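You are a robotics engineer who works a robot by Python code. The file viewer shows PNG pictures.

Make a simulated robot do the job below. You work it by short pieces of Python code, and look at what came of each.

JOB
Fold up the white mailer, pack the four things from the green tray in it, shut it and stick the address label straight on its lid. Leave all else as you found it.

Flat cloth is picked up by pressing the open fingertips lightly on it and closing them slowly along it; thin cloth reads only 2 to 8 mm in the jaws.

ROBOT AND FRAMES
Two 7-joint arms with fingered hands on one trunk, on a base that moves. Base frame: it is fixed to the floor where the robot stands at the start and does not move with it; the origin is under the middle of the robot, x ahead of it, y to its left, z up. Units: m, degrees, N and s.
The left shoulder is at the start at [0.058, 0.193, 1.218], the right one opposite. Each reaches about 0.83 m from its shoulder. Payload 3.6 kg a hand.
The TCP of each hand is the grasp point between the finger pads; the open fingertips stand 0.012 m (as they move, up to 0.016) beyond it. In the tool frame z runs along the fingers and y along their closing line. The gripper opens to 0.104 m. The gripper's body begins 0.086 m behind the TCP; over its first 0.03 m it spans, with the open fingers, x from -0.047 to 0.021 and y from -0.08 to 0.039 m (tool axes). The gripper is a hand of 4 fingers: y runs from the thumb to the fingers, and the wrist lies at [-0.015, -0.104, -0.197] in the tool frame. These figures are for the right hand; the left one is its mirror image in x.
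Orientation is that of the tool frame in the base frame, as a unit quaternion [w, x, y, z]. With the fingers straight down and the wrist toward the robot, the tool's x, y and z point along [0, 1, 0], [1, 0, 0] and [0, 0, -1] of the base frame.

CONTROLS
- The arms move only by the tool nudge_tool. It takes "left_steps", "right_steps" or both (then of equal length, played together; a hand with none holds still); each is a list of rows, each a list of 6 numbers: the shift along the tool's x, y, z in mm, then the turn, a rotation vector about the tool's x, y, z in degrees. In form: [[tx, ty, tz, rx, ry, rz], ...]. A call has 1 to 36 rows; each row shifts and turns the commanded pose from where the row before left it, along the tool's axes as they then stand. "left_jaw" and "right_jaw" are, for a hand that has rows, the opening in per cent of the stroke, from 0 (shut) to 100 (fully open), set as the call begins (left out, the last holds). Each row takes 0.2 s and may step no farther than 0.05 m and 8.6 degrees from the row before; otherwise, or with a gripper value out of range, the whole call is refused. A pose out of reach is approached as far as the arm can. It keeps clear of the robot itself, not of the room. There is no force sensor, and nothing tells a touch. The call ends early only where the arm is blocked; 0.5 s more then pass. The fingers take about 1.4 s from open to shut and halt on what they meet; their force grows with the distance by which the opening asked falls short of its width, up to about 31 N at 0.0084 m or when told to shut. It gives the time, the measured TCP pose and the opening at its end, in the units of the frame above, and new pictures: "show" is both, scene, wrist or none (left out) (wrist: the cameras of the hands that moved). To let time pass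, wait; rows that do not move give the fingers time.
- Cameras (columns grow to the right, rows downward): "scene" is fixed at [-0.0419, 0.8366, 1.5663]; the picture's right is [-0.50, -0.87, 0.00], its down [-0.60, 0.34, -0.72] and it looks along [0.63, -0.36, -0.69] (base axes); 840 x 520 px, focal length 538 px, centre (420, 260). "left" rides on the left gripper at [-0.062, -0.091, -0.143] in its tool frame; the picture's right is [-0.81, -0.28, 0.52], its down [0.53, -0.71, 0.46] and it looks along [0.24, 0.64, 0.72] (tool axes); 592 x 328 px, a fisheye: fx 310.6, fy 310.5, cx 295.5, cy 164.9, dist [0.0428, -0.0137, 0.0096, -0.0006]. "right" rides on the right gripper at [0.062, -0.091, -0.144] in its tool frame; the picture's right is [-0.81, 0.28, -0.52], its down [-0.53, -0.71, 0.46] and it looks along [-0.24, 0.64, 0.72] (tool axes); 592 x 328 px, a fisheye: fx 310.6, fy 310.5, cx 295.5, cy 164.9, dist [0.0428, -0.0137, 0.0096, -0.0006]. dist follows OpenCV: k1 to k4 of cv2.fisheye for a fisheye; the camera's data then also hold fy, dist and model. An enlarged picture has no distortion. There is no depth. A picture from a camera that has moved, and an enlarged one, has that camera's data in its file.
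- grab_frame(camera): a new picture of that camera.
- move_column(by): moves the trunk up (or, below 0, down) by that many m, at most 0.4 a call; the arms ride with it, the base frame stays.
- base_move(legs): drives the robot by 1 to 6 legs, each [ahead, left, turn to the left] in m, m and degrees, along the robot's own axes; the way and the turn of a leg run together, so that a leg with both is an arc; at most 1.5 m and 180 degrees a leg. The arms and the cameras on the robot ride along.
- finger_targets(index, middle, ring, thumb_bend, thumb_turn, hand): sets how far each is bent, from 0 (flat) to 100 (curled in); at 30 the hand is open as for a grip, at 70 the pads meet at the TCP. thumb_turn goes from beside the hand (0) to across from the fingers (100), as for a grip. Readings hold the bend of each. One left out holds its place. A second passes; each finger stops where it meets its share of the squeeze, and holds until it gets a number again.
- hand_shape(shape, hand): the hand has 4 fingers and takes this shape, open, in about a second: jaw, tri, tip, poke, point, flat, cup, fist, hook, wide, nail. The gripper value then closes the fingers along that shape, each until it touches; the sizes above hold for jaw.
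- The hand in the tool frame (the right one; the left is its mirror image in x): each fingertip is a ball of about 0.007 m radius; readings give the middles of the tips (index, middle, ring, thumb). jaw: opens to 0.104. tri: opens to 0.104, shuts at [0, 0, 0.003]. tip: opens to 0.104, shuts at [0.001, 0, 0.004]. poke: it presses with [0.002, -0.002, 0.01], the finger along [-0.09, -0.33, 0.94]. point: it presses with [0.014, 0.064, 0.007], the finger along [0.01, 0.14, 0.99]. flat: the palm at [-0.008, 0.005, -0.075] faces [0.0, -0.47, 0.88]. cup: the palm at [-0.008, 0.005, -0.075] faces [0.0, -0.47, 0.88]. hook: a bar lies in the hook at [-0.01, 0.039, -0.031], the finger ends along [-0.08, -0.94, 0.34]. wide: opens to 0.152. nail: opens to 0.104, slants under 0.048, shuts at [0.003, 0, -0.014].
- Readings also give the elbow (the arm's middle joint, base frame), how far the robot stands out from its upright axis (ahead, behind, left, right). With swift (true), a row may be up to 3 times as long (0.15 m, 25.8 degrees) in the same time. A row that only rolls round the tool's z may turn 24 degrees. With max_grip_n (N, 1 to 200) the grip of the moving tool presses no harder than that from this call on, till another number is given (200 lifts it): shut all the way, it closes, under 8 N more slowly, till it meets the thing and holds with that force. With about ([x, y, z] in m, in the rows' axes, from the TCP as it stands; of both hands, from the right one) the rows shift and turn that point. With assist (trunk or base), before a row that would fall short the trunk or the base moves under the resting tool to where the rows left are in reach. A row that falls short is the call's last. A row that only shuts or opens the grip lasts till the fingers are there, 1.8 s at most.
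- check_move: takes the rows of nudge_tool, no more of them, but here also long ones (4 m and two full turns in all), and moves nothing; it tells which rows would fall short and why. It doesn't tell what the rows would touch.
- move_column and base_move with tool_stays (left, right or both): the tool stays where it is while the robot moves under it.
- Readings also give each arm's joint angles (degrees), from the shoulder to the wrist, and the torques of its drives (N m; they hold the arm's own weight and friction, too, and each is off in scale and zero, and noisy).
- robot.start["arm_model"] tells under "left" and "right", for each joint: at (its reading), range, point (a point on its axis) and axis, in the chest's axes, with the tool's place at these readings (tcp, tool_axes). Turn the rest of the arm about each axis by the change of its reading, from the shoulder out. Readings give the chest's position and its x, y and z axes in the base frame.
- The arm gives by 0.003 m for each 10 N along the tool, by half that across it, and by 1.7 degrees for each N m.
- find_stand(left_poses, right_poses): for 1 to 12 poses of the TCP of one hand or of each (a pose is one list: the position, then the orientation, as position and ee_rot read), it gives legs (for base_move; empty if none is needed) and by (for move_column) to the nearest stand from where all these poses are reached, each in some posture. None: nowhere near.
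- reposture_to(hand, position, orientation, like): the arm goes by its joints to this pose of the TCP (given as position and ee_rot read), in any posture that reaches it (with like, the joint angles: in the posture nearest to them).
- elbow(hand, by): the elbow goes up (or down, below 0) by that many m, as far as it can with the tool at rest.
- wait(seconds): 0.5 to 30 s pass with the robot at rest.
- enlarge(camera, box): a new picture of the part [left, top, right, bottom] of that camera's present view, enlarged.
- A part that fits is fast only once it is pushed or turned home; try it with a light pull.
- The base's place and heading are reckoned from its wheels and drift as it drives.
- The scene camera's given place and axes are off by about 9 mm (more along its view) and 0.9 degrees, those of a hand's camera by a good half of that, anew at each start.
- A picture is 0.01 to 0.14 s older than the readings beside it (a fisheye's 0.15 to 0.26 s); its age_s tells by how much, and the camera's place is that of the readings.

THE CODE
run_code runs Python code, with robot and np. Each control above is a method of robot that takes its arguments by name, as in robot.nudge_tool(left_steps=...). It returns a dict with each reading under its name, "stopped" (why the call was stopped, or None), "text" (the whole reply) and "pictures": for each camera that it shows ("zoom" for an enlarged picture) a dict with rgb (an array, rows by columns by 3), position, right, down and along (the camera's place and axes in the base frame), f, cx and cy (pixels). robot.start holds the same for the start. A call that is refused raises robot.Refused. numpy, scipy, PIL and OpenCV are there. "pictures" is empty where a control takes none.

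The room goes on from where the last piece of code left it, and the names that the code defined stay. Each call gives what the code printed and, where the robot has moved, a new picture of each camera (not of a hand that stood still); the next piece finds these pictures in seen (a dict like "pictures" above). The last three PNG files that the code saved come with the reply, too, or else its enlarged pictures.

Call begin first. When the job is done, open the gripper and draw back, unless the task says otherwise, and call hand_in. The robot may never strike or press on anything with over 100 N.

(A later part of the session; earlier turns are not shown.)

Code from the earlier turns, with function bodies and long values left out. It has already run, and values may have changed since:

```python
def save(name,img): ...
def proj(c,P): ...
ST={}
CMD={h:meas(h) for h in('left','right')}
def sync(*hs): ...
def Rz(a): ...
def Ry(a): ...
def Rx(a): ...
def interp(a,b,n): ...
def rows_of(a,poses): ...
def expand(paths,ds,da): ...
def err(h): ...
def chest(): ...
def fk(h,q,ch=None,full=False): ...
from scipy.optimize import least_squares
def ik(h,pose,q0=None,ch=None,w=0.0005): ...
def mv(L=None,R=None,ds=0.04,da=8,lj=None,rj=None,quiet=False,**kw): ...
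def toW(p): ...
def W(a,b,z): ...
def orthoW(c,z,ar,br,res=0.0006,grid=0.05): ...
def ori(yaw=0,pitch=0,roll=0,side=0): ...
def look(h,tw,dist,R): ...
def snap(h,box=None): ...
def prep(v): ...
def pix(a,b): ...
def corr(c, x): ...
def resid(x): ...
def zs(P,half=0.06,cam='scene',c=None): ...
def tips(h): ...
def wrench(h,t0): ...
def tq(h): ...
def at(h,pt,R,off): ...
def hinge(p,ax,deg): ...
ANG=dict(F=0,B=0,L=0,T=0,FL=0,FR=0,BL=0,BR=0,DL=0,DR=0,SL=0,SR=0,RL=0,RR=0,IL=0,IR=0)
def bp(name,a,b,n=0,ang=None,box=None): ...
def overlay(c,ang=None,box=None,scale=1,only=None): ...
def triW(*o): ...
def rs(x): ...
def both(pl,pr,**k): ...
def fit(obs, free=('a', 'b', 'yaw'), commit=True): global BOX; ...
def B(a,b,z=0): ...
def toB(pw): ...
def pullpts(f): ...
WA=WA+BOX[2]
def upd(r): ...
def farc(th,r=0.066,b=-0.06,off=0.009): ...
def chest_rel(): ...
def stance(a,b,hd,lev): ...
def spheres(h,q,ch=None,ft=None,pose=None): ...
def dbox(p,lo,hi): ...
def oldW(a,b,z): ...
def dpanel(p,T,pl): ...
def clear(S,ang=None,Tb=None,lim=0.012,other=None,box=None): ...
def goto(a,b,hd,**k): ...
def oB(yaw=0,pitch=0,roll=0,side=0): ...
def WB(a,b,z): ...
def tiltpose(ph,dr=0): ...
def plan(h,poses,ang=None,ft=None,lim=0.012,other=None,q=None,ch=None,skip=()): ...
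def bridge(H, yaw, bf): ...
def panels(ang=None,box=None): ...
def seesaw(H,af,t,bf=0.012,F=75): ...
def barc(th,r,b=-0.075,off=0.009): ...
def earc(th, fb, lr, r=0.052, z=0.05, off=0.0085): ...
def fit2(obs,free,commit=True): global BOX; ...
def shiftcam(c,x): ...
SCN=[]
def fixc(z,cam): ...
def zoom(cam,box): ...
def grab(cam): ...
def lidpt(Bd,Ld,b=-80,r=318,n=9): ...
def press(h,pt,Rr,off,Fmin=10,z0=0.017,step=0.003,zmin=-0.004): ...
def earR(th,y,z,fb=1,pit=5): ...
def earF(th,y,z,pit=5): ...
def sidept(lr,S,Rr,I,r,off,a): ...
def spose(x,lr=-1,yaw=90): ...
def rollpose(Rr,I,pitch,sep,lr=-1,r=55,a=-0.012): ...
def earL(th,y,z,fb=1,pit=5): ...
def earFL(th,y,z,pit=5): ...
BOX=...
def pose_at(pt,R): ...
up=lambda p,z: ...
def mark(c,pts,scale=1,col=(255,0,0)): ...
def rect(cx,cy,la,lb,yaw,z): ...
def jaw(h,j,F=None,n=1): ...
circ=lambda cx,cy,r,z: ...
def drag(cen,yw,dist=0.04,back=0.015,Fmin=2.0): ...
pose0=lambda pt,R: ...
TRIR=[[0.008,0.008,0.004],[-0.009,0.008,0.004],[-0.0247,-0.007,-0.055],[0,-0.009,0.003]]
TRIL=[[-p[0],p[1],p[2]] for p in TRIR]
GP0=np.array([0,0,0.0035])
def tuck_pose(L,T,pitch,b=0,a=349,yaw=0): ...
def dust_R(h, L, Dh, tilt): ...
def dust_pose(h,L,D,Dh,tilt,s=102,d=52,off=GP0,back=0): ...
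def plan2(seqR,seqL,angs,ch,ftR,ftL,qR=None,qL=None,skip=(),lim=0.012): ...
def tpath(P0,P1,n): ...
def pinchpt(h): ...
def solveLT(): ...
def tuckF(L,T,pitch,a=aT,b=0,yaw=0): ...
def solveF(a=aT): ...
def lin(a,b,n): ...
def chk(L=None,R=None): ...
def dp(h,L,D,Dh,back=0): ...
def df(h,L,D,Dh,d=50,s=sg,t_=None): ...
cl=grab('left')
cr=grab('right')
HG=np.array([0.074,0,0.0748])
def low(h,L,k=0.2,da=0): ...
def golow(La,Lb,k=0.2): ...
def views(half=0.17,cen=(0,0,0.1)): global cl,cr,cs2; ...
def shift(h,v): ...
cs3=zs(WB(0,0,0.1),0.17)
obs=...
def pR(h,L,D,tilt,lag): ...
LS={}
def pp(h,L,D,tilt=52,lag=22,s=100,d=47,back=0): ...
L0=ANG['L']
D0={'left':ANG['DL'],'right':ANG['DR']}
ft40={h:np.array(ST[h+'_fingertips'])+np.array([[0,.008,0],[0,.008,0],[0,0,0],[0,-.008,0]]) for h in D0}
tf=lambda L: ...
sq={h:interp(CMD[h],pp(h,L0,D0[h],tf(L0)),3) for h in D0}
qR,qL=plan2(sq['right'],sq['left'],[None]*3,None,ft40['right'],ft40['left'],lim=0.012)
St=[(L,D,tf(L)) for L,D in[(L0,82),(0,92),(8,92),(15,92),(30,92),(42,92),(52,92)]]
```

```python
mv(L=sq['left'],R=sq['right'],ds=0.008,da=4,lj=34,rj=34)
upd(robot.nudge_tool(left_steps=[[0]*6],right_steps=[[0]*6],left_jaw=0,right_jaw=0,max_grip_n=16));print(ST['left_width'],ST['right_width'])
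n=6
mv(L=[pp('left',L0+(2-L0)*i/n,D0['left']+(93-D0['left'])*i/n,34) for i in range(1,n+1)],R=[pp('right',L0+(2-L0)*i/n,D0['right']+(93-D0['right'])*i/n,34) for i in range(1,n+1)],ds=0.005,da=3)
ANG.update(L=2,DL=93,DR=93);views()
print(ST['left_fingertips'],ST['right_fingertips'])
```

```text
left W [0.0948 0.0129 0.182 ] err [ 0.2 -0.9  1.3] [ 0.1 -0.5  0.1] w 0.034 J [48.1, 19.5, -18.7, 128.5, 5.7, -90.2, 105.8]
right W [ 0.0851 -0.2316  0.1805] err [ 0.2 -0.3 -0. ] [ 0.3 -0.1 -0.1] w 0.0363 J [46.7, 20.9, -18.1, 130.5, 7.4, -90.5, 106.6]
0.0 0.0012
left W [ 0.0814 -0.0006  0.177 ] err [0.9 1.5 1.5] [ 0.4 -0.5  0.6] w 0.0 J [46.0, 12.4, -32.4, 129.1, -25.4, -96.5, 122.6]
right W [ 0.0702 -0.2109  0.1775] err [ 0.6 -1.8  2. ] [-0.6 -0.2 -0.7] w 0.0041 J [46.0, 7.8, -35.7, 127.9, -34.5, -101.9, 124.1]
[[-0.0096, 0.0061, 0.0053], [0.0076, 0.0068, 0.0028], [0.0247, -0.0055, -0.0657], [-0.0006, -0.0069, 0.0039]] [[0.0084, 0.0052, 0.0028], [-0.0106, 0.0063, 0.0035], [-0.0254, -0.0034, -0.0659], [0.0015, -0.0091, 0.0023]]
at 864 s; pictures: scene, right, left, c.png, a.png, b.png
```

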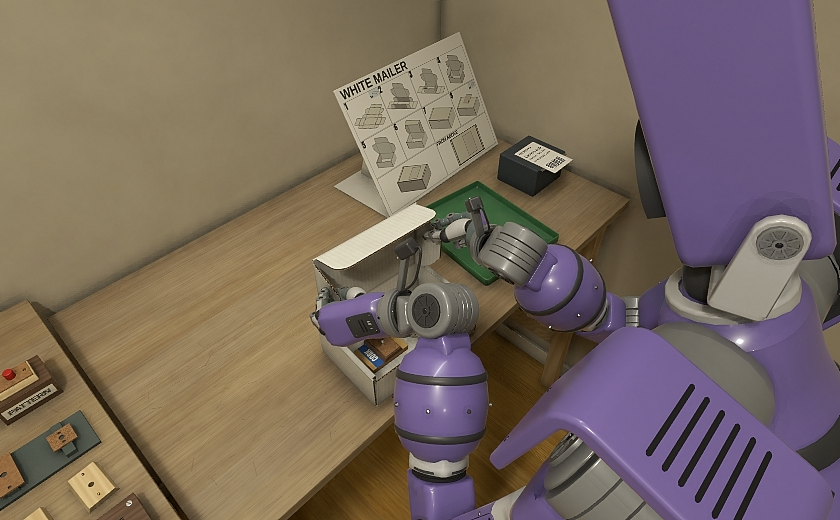

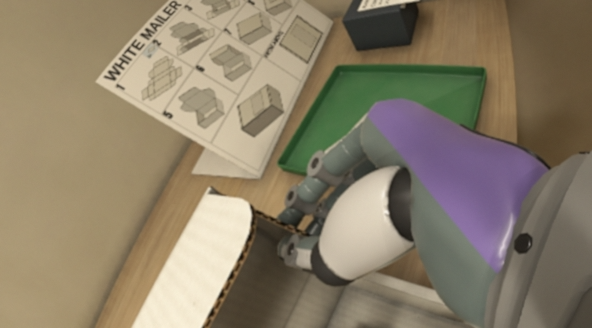

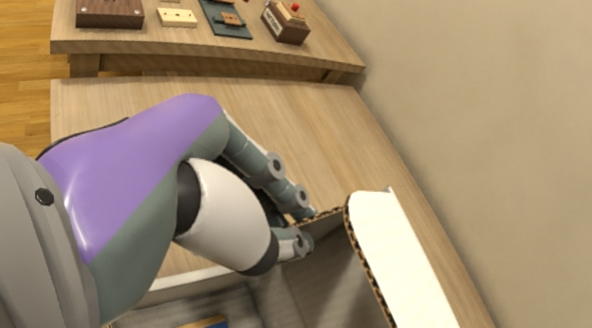

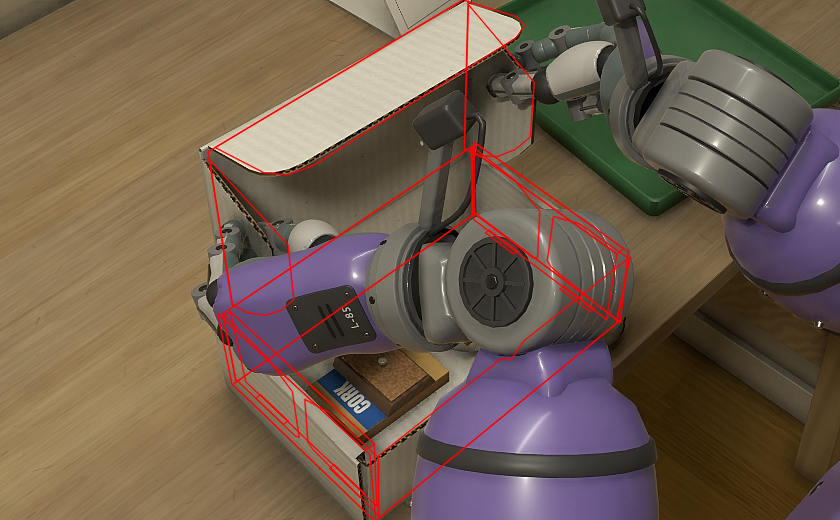

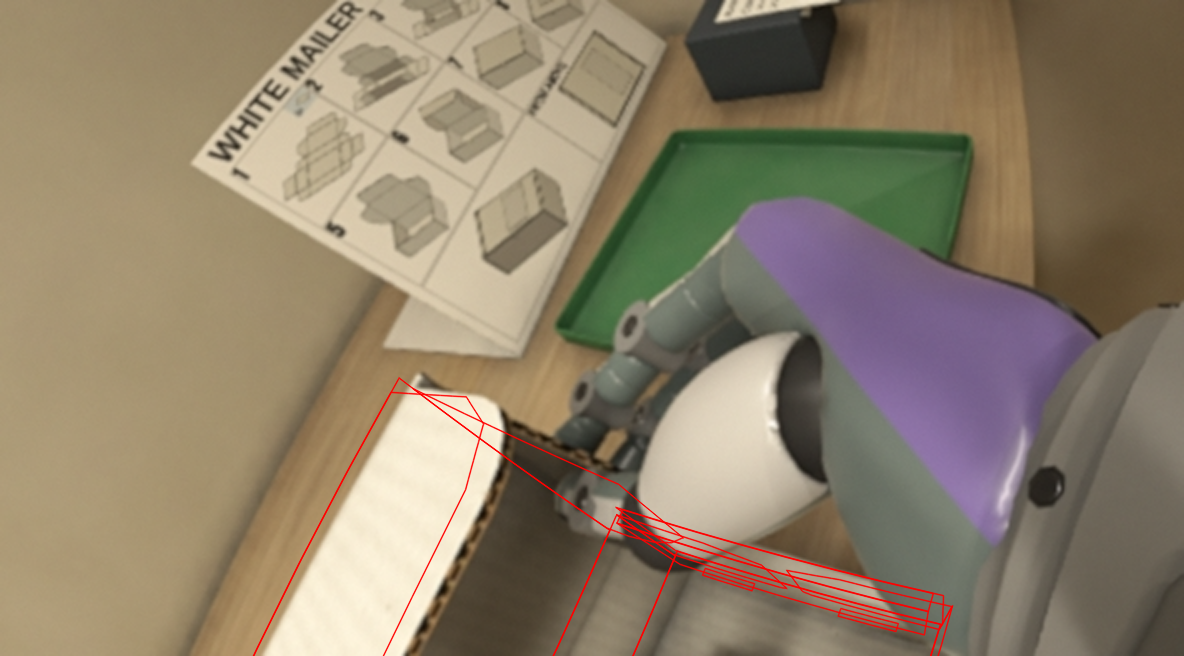

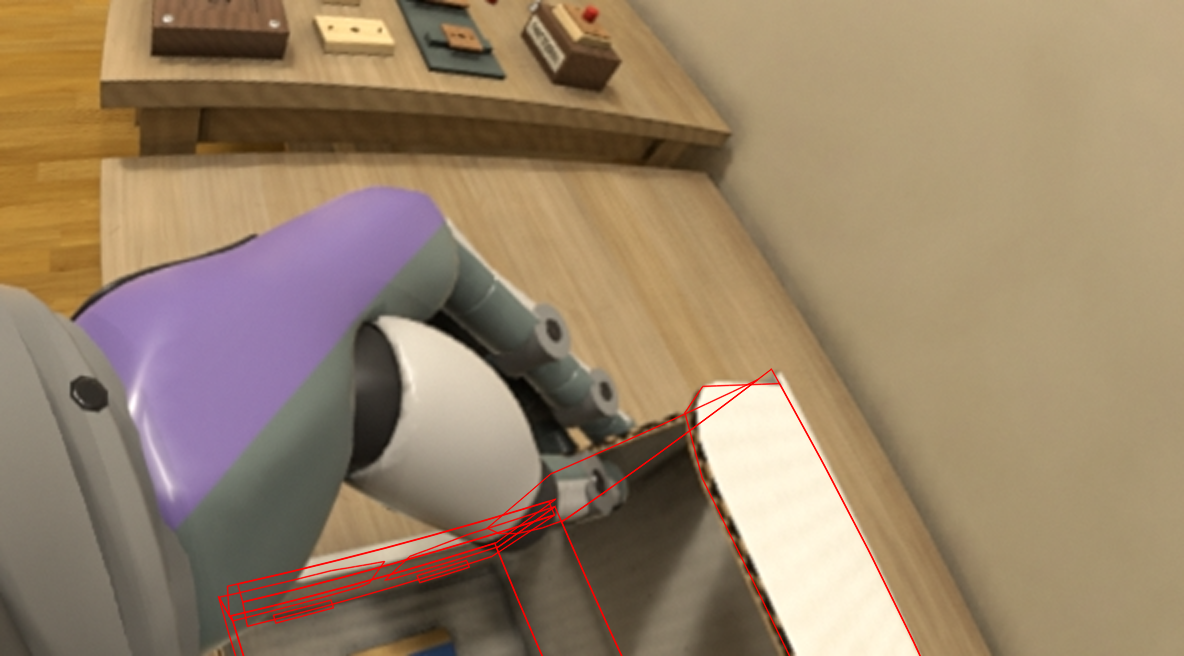

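```python
cs3=zs(WB(0.0,0,0.11),0.15);save('c.png',cs3['rgb'])
zr=zoom('right',[170,150,470,328]);zl=zoom('left',[120,150,420,328])
save('a.png',zr['rgb']);save('b.png',zl['rgb']);print(zr['rgb'].shape,[np.round(toB(t)*1000,1) for t in tips('right')],[np.round(toB(t)*1000,1) for t in tips('left')])
```

```text
(592, 592, 3) [array([  29. , -109.9,  182.3]), array([  19.8, -110.2,  165.6]), array([ -46.7, -122.7,  189.1]), array([ 21.3, -96.3, 179.4])] [array([ 32.9, 109.3, 181.5]), array([ 22.1, 110.3, 167.8]), array([-45.7, 120.2, 188.7]), array([ 23.7,  97.2, 177. ])]
at 864 s; pictures: c.png, a.png, b.png
```

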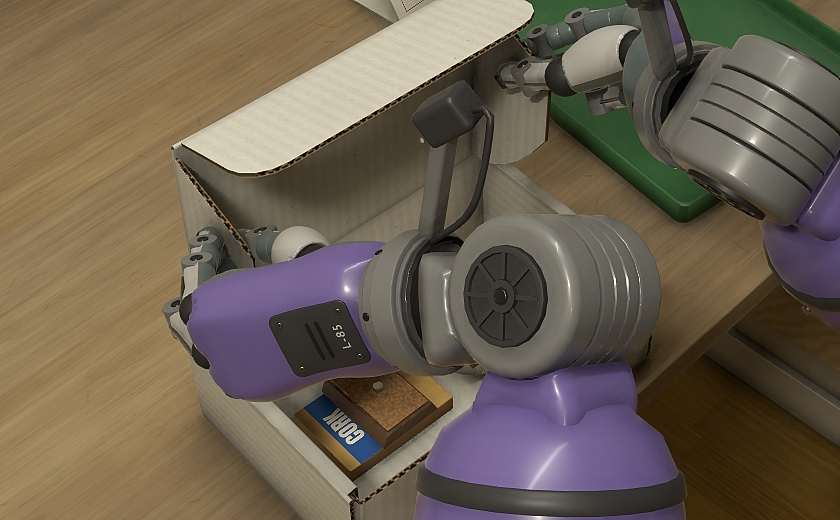

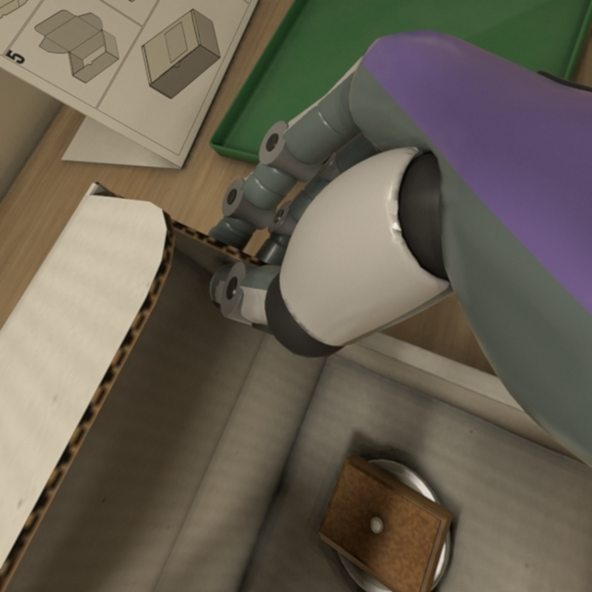

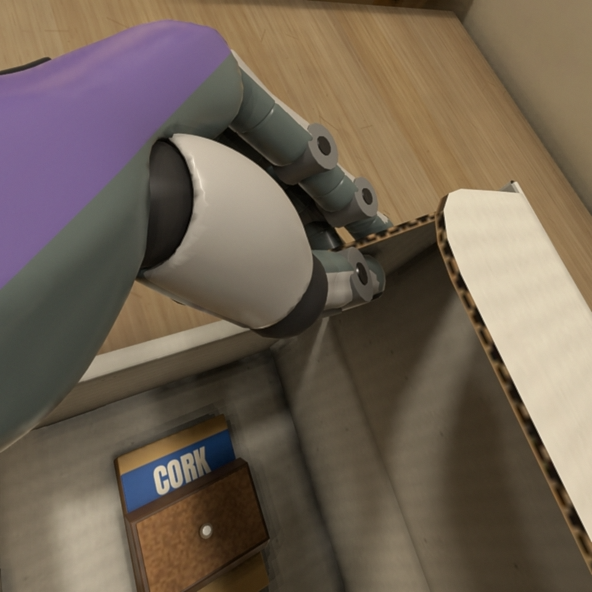

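```python
def fit3(obs,eobs,free,commit=True,sw=(5,5,1.0)):
    # eobs: (cam,panel,(a0,b0),(a1,b1),u,v) point on an edge
    global BOX
    idx={'a':0,'b':1,'yaw':2}
    def unpack(x):
        box=list(BOX);ang={}
        for k,v in zip(free,x):
            if k in idx: box[idx[k]]=v/1000 if k!='yaw' else v
            else: ang[k]=v
        return ang,box
    def rs(x):
        ang,box=unpack(x[3:]);P=panels(ang,box);o=[]
        pr=lambda c,n,a,b:proj(shiftcam(c,x[:3]) if c['position'][2]>1.5 else c,W(*(P[n][0]@[a/1000,b/1000,0,1])[:3]))[0]
        sc=lambda c,n,a,b:np.linalg.norm(W(*(P[n][0]@[a/1000,b/1000,0,1])[:3])-c['position'])*1000/c['f']
        for c,n,a,b,u,v in obs: o+=list((pr(c,n,a,b)-(u,v))*sc(c,n,a,b))
        for c,n,p0,p1,u,v in eobs:
            q0,q1=pr(c,n,*p0),pr(c,n,*p1);d=(q1-q0)/np.linalg.norm(q1-q0);o.append((d[0]*(v-q0[1])-d[1]*(u-q0[0]))*sc(c,n,*p0))
        return np.r_[o,x[:3]/np.array(sw)]
    x0=[0,0,0]+[(BOX[idx[k]]*(1000 if k!='yaw' else 1)) if k in idx else ANG[k] for k in free]
    so=least_squares(rs,np.array(x0,float)+1e-3);ang,box=unpack(so.x[3:])
    print('fit',np.round(so.x[:3],1),dict(zip(free,np.round(so.x[3:],1).tolist())),'res mm',np.round(rs(so.x)[:-3],1))
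    if commit: BOX=box;ANG.update(ang);SCN.append(so.x[:3].copy())
BOXp=list(BOX)
obs=[(cs3,'L',292.5,105,176,149),(cs3,'F',-149.5,113,358,500),(cs3,'base',74,116,202,415),(cs3,'DR',213,-171,547,141),(cs3,'B',147.5,-108,483,166),
(zr,'L',292.5,-105,96,184),(zr,'base',73,-108,328,357),(zl,'L',292.5,105,516,183),(zl,'base',73,108,275,353)]
eobs=[(zr,'DR',(286,-105),(263,-171),255,259),(zl,'DL',(286,105),(263,171),350,245),(cs3,'DL',(286,105),(263,171),252,258),(zr,'SR',(75,-191),(-75,-191),490,376),(zl,'SL',(75,191),(-75,191),100,355)]
fit3(obs,eobs,('a','b','yaw','L','DL','DR'))
save('c.png',overlay(shiftcam(cs3,SCN[-1])));save('a.png',overlay(zr));save('b.png',overlay(zl))
for h,n in(('right','DR'),('left','DL')):
    T=panels()[n][0];print(h,[np.round(T[:3,:3].T@(p-T[:3,3])*1000,1) for p in tips(h)[[0,1,3]]])
```

```text
fit [ 0.8 -2.8 -0.3] {'a': 46.7, 'b': -103.5, 'yaw': -5.8, 'L': 0.4, 'DL': 90.6, 'DR': 91.7} res mm [-2.   0.1 -0.6  2.5  1.7 -0.2  1.5  1.4 -0.7 -4.5 -0.3 -1.1  1.7 -4.6 -0.3  0.7 -1.9 -4.  -0.5 -0.1  0.1 -1.1  0.2]
right [array([ 254.5, -135.7,   -4.3]), array([ 237.9, -145. ,   -5.3]), array([ 251.6, -144.5,    8.6])]
left [array([253.7, 143.3,  -6.2]), array([240.2, 154.2,  -6.7]), array([249.3, 152. ,   6.3])]
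at 864 s; pictures: c.png, a.png, b.png
```

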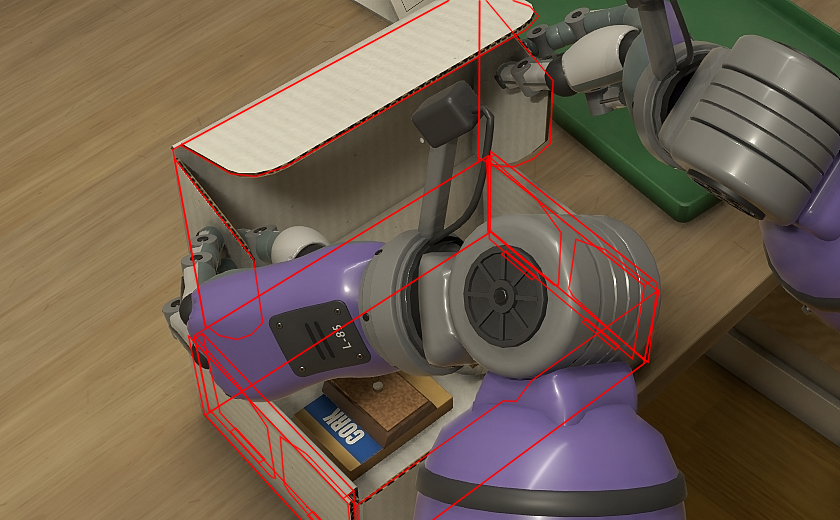

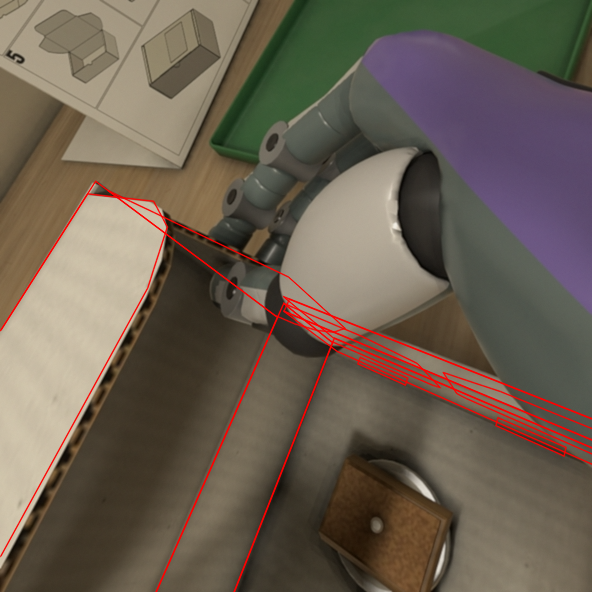

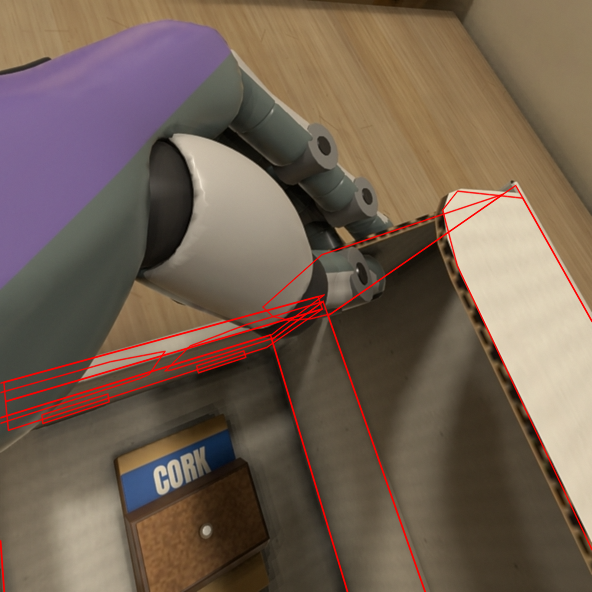

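```python
P0={h:toB(toW(CMD[h][0]+CMD[h][1]@GP0)) for h in('left','right')};R0={h:CMD[h][1] for h in P0};L0=ANG['L'];BOX0=list(BOX);print(P0)
def low2(h,L):
    dL=L-L0;f=min(1,dL/15);p=HG+Ry(-dL)@(P0[h]-HG)+[0.006*min(1,dL/40),(-1 if h=='left' else 1)*0.001*f,0]
    Rb=Rz(WA+BOX0[2]);pw=np.array([BOX0[0],BOX0[1],0])+Rz(BOX0[2])@p
    return at(h,pw,Rb@Ry(-(dL-(tf(L)-tf(L0))))@Rb.T@R0[h],GP0)
Ls=(8,15,22,30,42,52)
plan2([low2('right',L) for L in Ls],[low2('left',L) for L in Ls],[{'L':L} for L in Ls],None,TRIR,TRIL,lim=0.015,skip=('-DR','-DL'))
chk(L=[low2('left',L) for L in Ls],R=[low2('right',L) for L in Ls])
def golow(La,Lb):
    Ls=np.linspace(La,Lb,int(abs(Lb-La)/2.5)+2)[1:]
    mv(L=[low2('left',L) for L in Ls],R=[low2('right',L) for L in Ls],ds=0.006,da=3);ANG['L']=Lb
golow(L0,22);BOX[0]=BOX0[0]+0.003;views()
```

```text
{'left': array([0.026 , 0.1035, 0.1738]), 'right': array([ 0.0367, -0.1013,  0.1738])}
  r 0 [41, 11, -39, 129, -39, -95, 130]  {}
  l 0 [40, 15, -34, 131, -30, -89, 128]  {}
  r 1 [37, 14, -42, 129, -46, -89, 137]  {}
  l 1 [35, 18, -36, 131, -37, -81, 135]  {}
  r 2 [34, 15, -44, 128, -51, -86, 142]  {'thumb-T': 14}
  l 2 [31, 19, -37, 130, -42, -76, 140]  {}
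  r 3 [31, 17, -46, 127, -56, -82, 148]  {'thumb-T': 10}
  l 3 [28, 21, -38, 128, -48, -71, 147]  {}
  r 4 [28, 19, -48, 122, -65, -78, 158]  {'thumb-T': 3}
  l 4 [23, 22, -39, 124, -58, -64, 158]  {'thumb-T': 9, 'ring-RL': 13, 'ring-SL': 13, 'ringtip-F': 15}
  r 5 [26, 20, -50, 118, -72, -76, 167]  {'thumb-T': -4, 'ringtip-F': 1, 'ringtip-SR': 2, 'ringtip-FR': 3, 'ringtip-RR': 4, 'ringtip-IR': 6, 'ring-RR': 7}
  l 5 [21, 22, -40, 119, -67, -60, 169]  {'ringtip-F': 0, 'ringtip-FL': 0, 'mid-RL': 3, 'mid-SL': 3, 'ring-SL': 3, 'ring-RL': 3, 'thumb-T': 4}
every row is in reach
left fingertips at the last pose, as now bent (base frame): [[0.47, 0.666, 0.889], [0.467, 0.666, 0.871], [0.396, 0.659, 0.859], [0.466, 0.653, 0.881]]
right fingertips at the last pose, as now bent (base frame): [[0.518, 0.46, 0.895], [0.518, 0.459, 0.877], [0.453, 0.428, 0.867], [0.509, 0.471, 0.888]]
left W [0.0489 0.0018 0.1543] err [-1.5  1.2  4.2] [ 0.3 -0.8  0.7] w 0.0 J [31.6, 19.1, -37.8, 130.2, -43.1, -76.9, 140.9]
right W [ 0.0399 -0.2082  0.157 ] err [ 1.4 -3.   2.9] [-0.3 -0.4 -0.9] w 0.0035 J [34.4, 15.1, -44.2, 128.5, -51.5, -87.0, 141.7]
at 866 s; pictures: scene, right, left, c.png, a.png, b.png
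```

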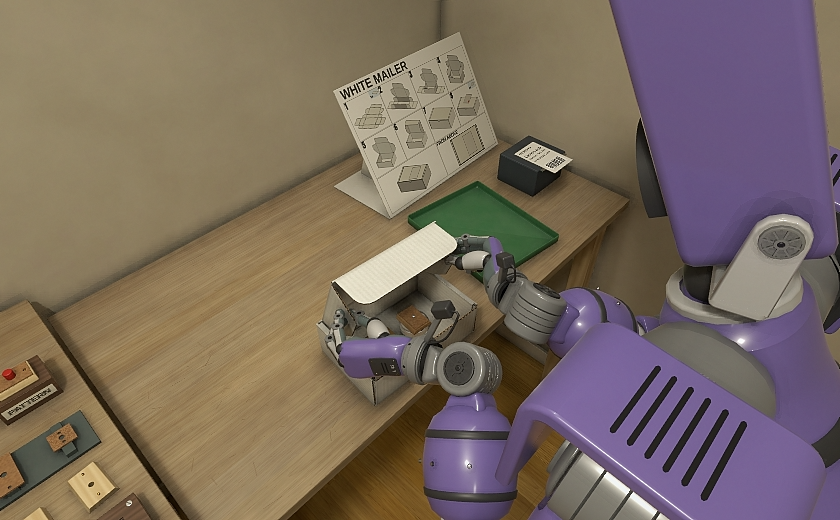

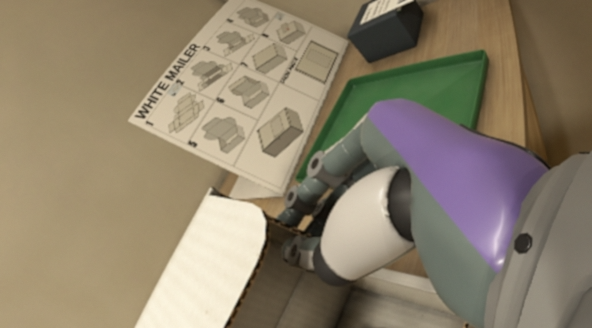

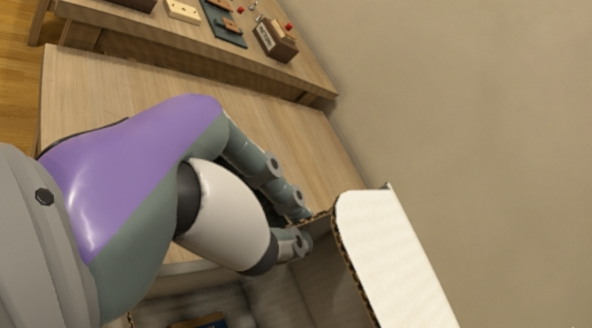

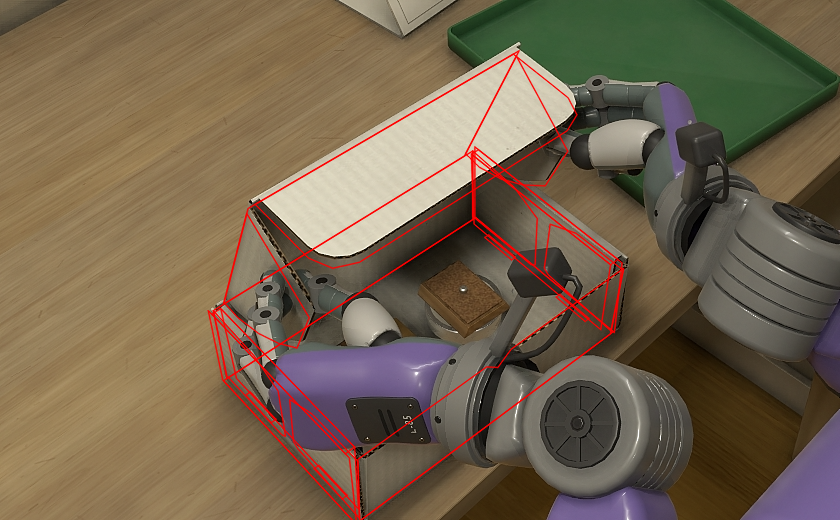

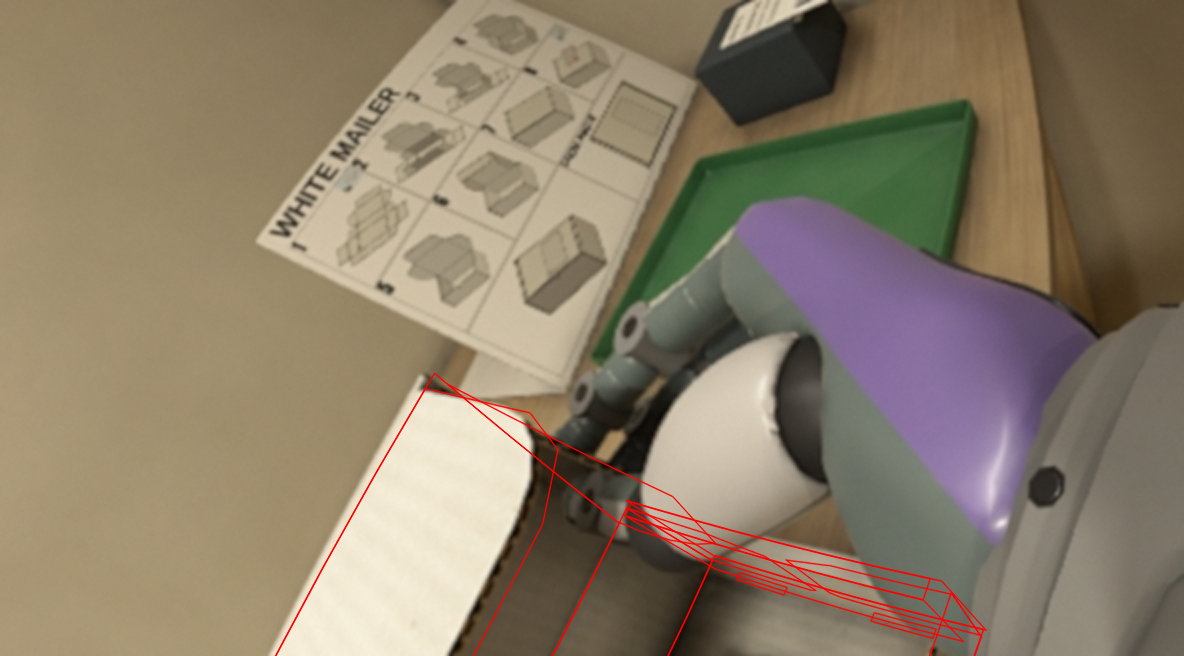

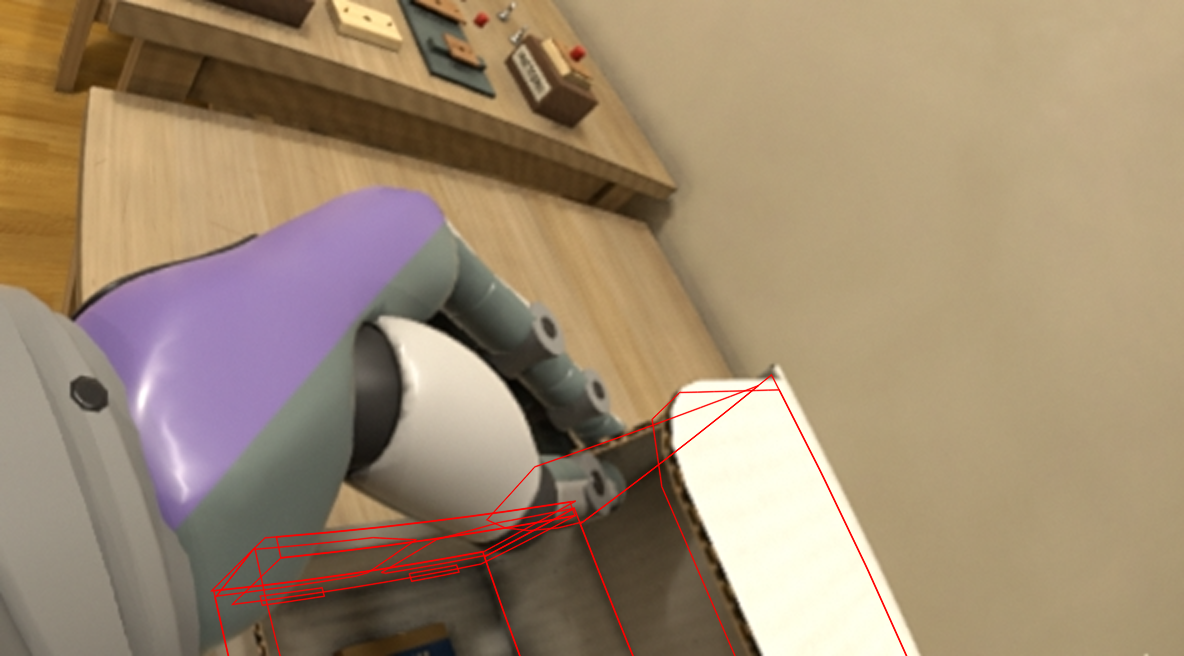

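```python
golow(22,30);golow(30,38);BOX[0]=BOX0[0]+0.005;ANG['L']=36;views(0.15,(0,0,0.08))
```

```text
left W [0.0419 0.003  0.1422] err [-0.4  1.9  4.3] [ 0.1 -0.9  0.8] w 0.0 J [27.7, 20.4, -38.4, 128.3, -49.3, -71.3, 147.9]
right W [ 0.0305 -0.208   0.1463] err [ 1.3 -3.8  3.1] [ 0.2 -0.3 -0.9] w 0.0031 J [31.3, 16.9, -45.9, 126.9, -57.1, -83.0, 148.4]
left W [0.0361 0.0037 0.1282] err [0.4 2.2 3.8] [-0.2 -1.   0.7] w 0.0 J [24.7, 21.4, -38.8, 125.4, -55.6, -66.4, 155.5]
right W [ 0.0229 -0.207   0.1341] err [ 1.1 -3.7  3.1] [ 0.1 -0.6 -0.8] w 0.0035 J [29.6, 18.9, -48.1, 124.3, -62.3, -80.7, 155.3]
at 868 s; pictures: scene, right, left, c.png, a.png, b.png
```

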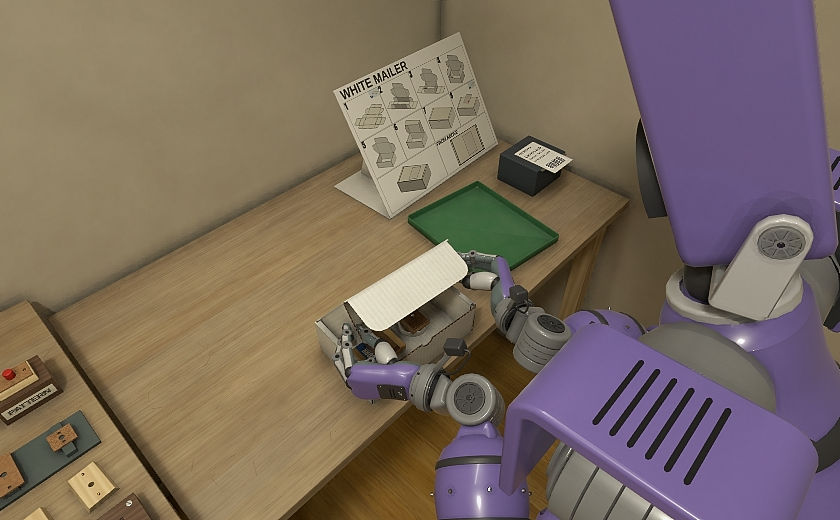

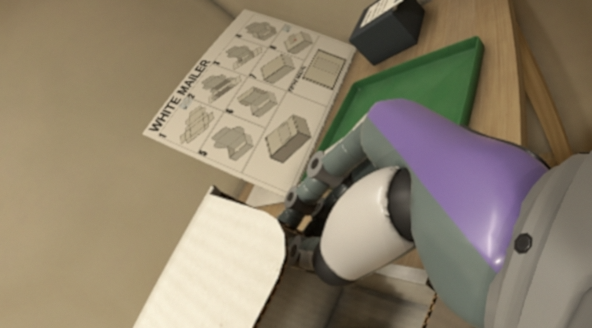

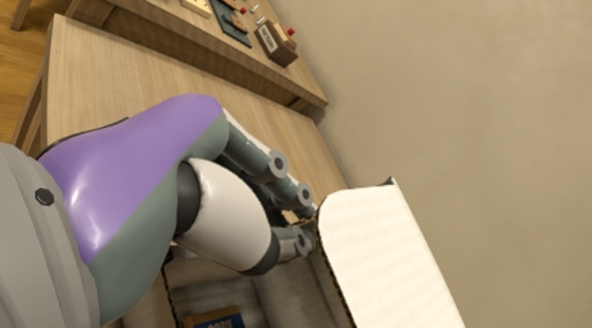

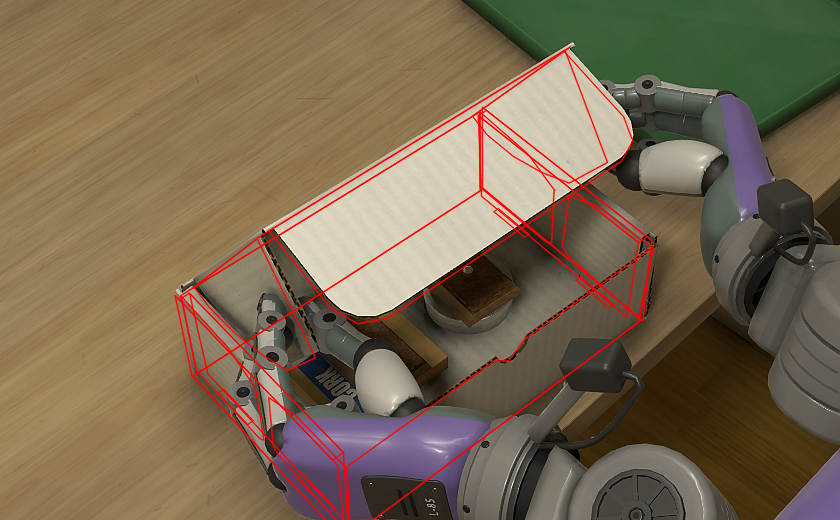

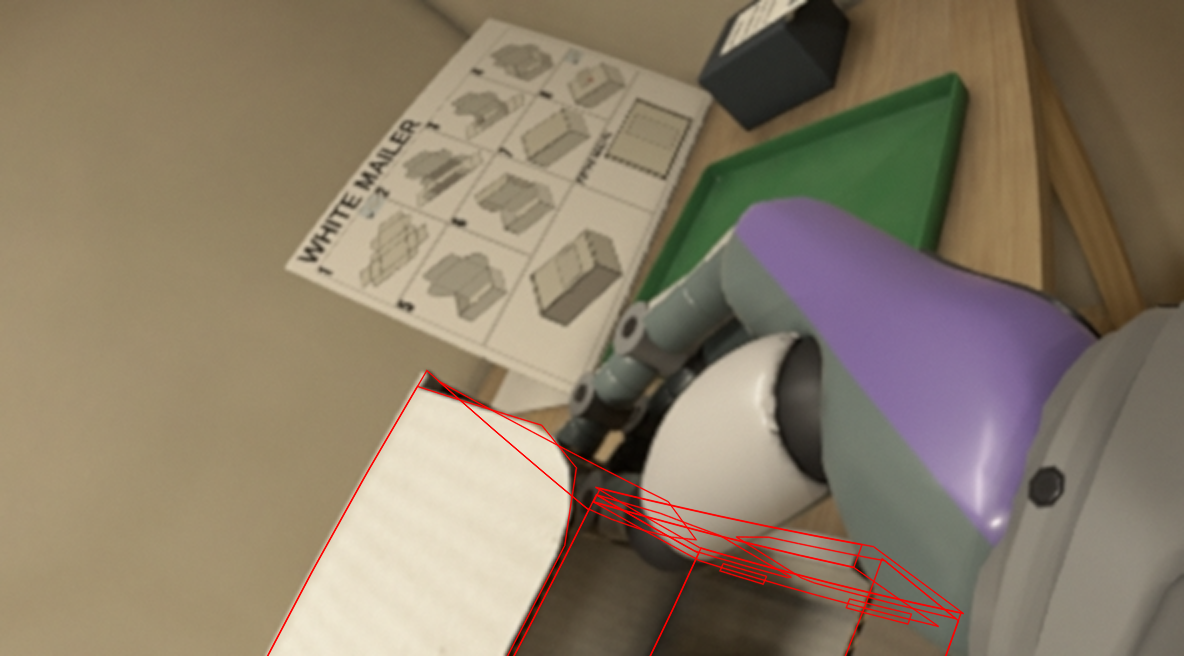

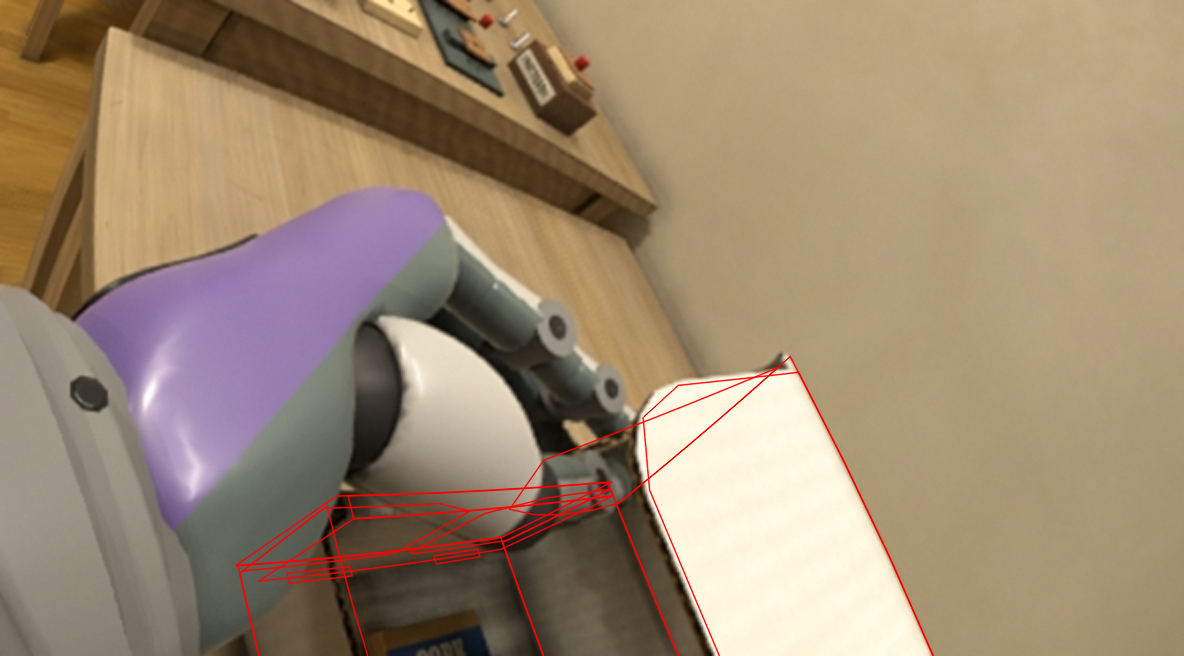

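```python
golow(38,46)
e=max(err('left')[0][2],err('right')[0][2])
if e<7: golow(46,53)
ANG['L']-=2;BOX[0]=BOX0[0]+0.005;views(0.15,(0,0,0.08))
```

```text
left W [0.0302 0.0032 0.1136] err [0.3 1.  3.5] [ 0.1 -0.9  0.5] w 0.0 J [23.2, 22.3, -40.3, 121.9, -62.4, -63.8, 163.6]
right W [ 0.0156 -0.2068  0.1203] err [ 0.5 -4.4  2.5] [ 0.2 -0.6 -1.1] w 0.0029 J [27.8, 19.6, -49.5, 120.7, -68.1, -78.7, 162.2]
left W [0.0274 0.0059 0.1022] err [0.4 3.4 5.3] [-0.   0.   0.2] w 0.0 J [21.6, 23.1, -40.5, 118.8, -68.0, -61.3, 170.6]
right W [ 0.013  -0.2072  0.1054] err [ 2.5 -4.6 -0.1] [-0.4 -0.2 -1.1] w 0.002 J [27.0, 20.0, -50.5, 116.4, -73.1, -77.3, 168.5]
at 870 s; pictures: scene, right, left, c.png, a.png, b.png
```

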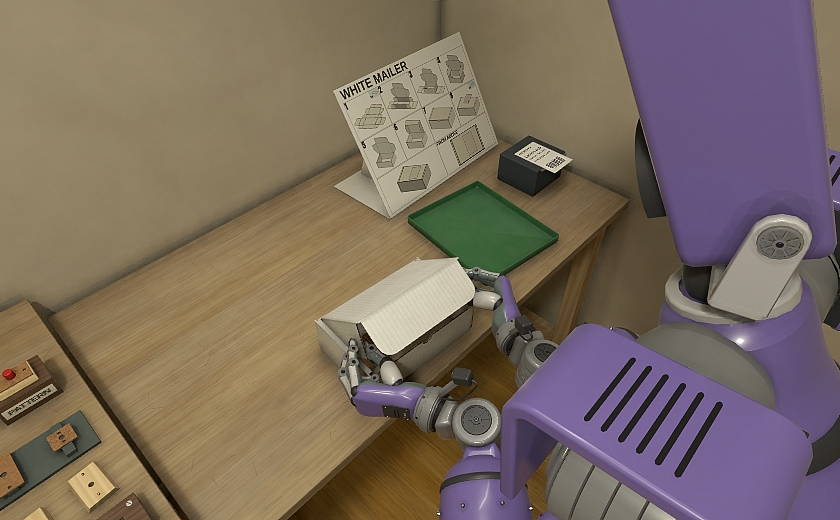

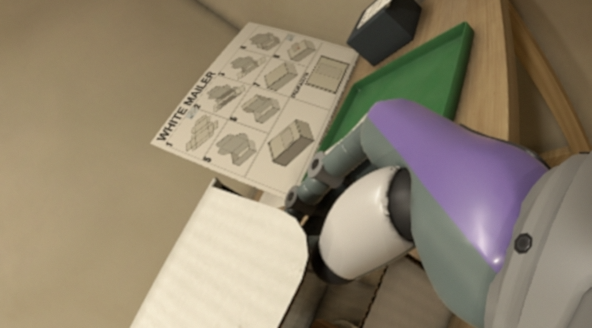

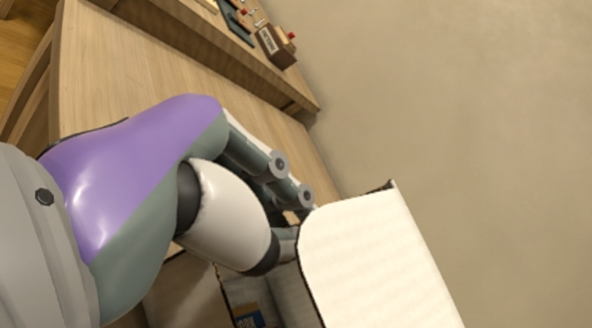

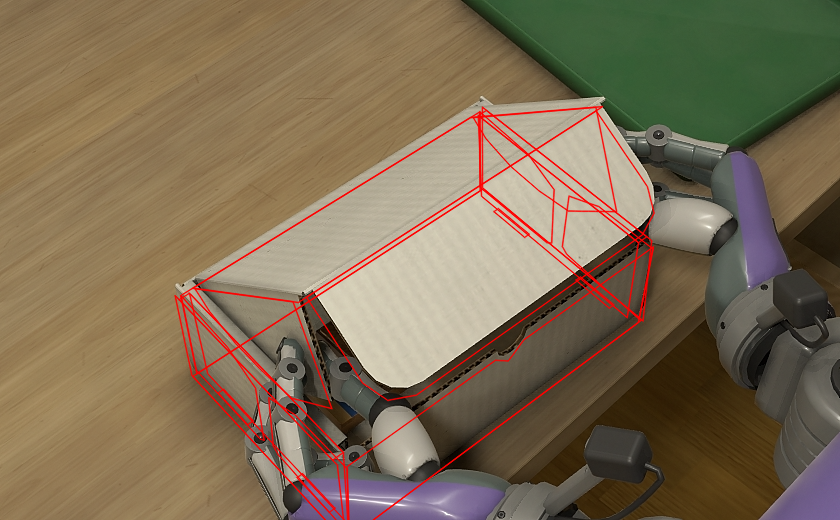

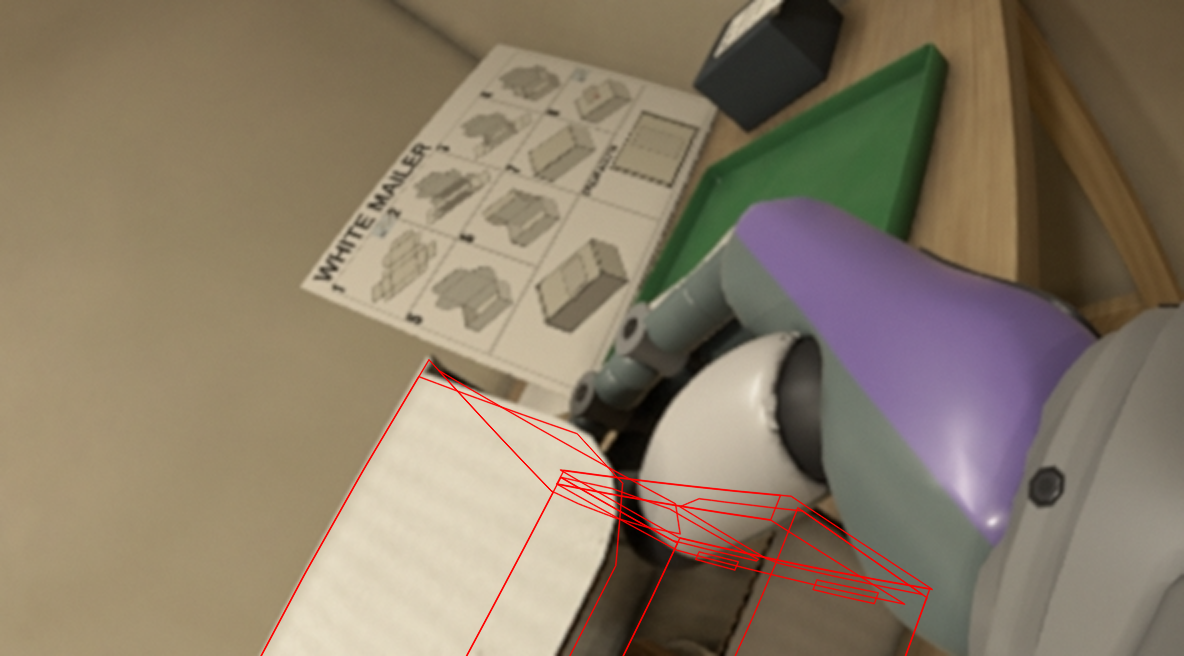

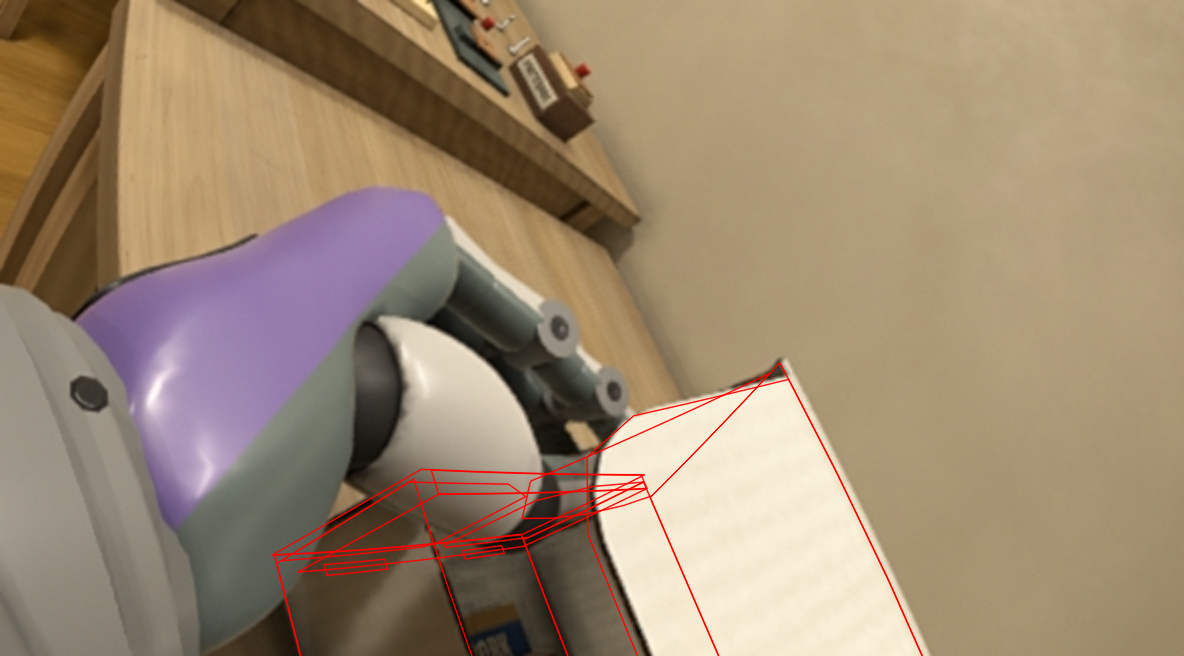

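```python
sync('left')
jaw('left',24,200)
p,R_=CMD['left'];Rb=Rz(WA+BOX[2])
w1=(p-R_[:,2]*0.03+[0,0,0.002],Rb@Ry(3)@Rb.T@R_);w2=(p-R_[:,2]*0.075+Rb@[0,0.02,0.006],Rb@Ry(8)@Rb.T@R_);w3=(p+Rb@[-0.07,0.11,0.05],Rb@Ry(20)@Rb.T@R_)
plan('left',[CMD['left'],w1,w2,w3],lim=0.015,other=spheres('right',ST['right_joint angles']))
chk(L=[w1,w2,w3])
mv(L=[w1,w2],ds=0.008,da=3);mv(L=[w3],ds=0.02,da=5)
print(err('right'));views(0.15,(0,0,0.08))
```

```text
jaw left 0.0265 None
  l 0 [21, 23, -40, 119, -68, -61, 170]  {'ringtip-F': -1, 'ringtip-FL': 0, 'thumb-T': 1, 'ringtip-SL': 3, 'ring-SL': 7, 'ring-RL': 7, 'ringtip-RL': 7}
  l 1 [17, 26, -39, 126, -65, -63, 166]  {'thumbtip-DL': 7, 'thumb-T': 9}
  l 2 [8, 34, -35, 136, -59, -66, 164]  {}
  l 3 [20, 58, -33, 142, -30, -76, 166] IKERR 0.033 {}
left hand would fall short: row 3 (row 3: joint 4 at its end (1 is at the shoulder); short by 0.028 m and 5.0 degrees; the last pose is in reach with the trunk moved by 0.05 m; with assist the robot looks for a place from which the rows are in reach)
left fingertips at the last pose, as now bent (base frame): [[0.38, 0.773, 0.931], [0.373, 0.771, 0.915], [0.316, 0.748, 0.924], [0.374, 0.733, 0.93]]
left W [-0.0407  0.0496  0.1061] err [ 0.6 -4.9 -4.8] [-0.1 -0.3 -0.1] w 0.0263 J [7.1, 31.6, -34.3, 134.9, -60.8, -63.2, 163.4]
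STOPPED None
left err [  7.1365 -27.0445 -22.    ] [ 0.6573 -4.7776 -0.3523] [6.1, 37.2, -22.7, 143.9, -39.2, -67.0, 150.5]
Traceback (most recent call last):
  File "code159", line 7, in <module>
    mv(L=[w1,w2],ds=0.008,da=3);mv(L=[w3],ds=0.02,da=5)
                                ~~^^^^^^^^^^^^^^^^^^^^^
  File "code9", line 21, in mv
    sync(*seq); raise RuntimeError('stopped')
                ^^^^^^^^^^^^^^^^^^^^^^^^^^^^^
RuntimeError: stopped
at 876 s; pictures: scene, right, left
```

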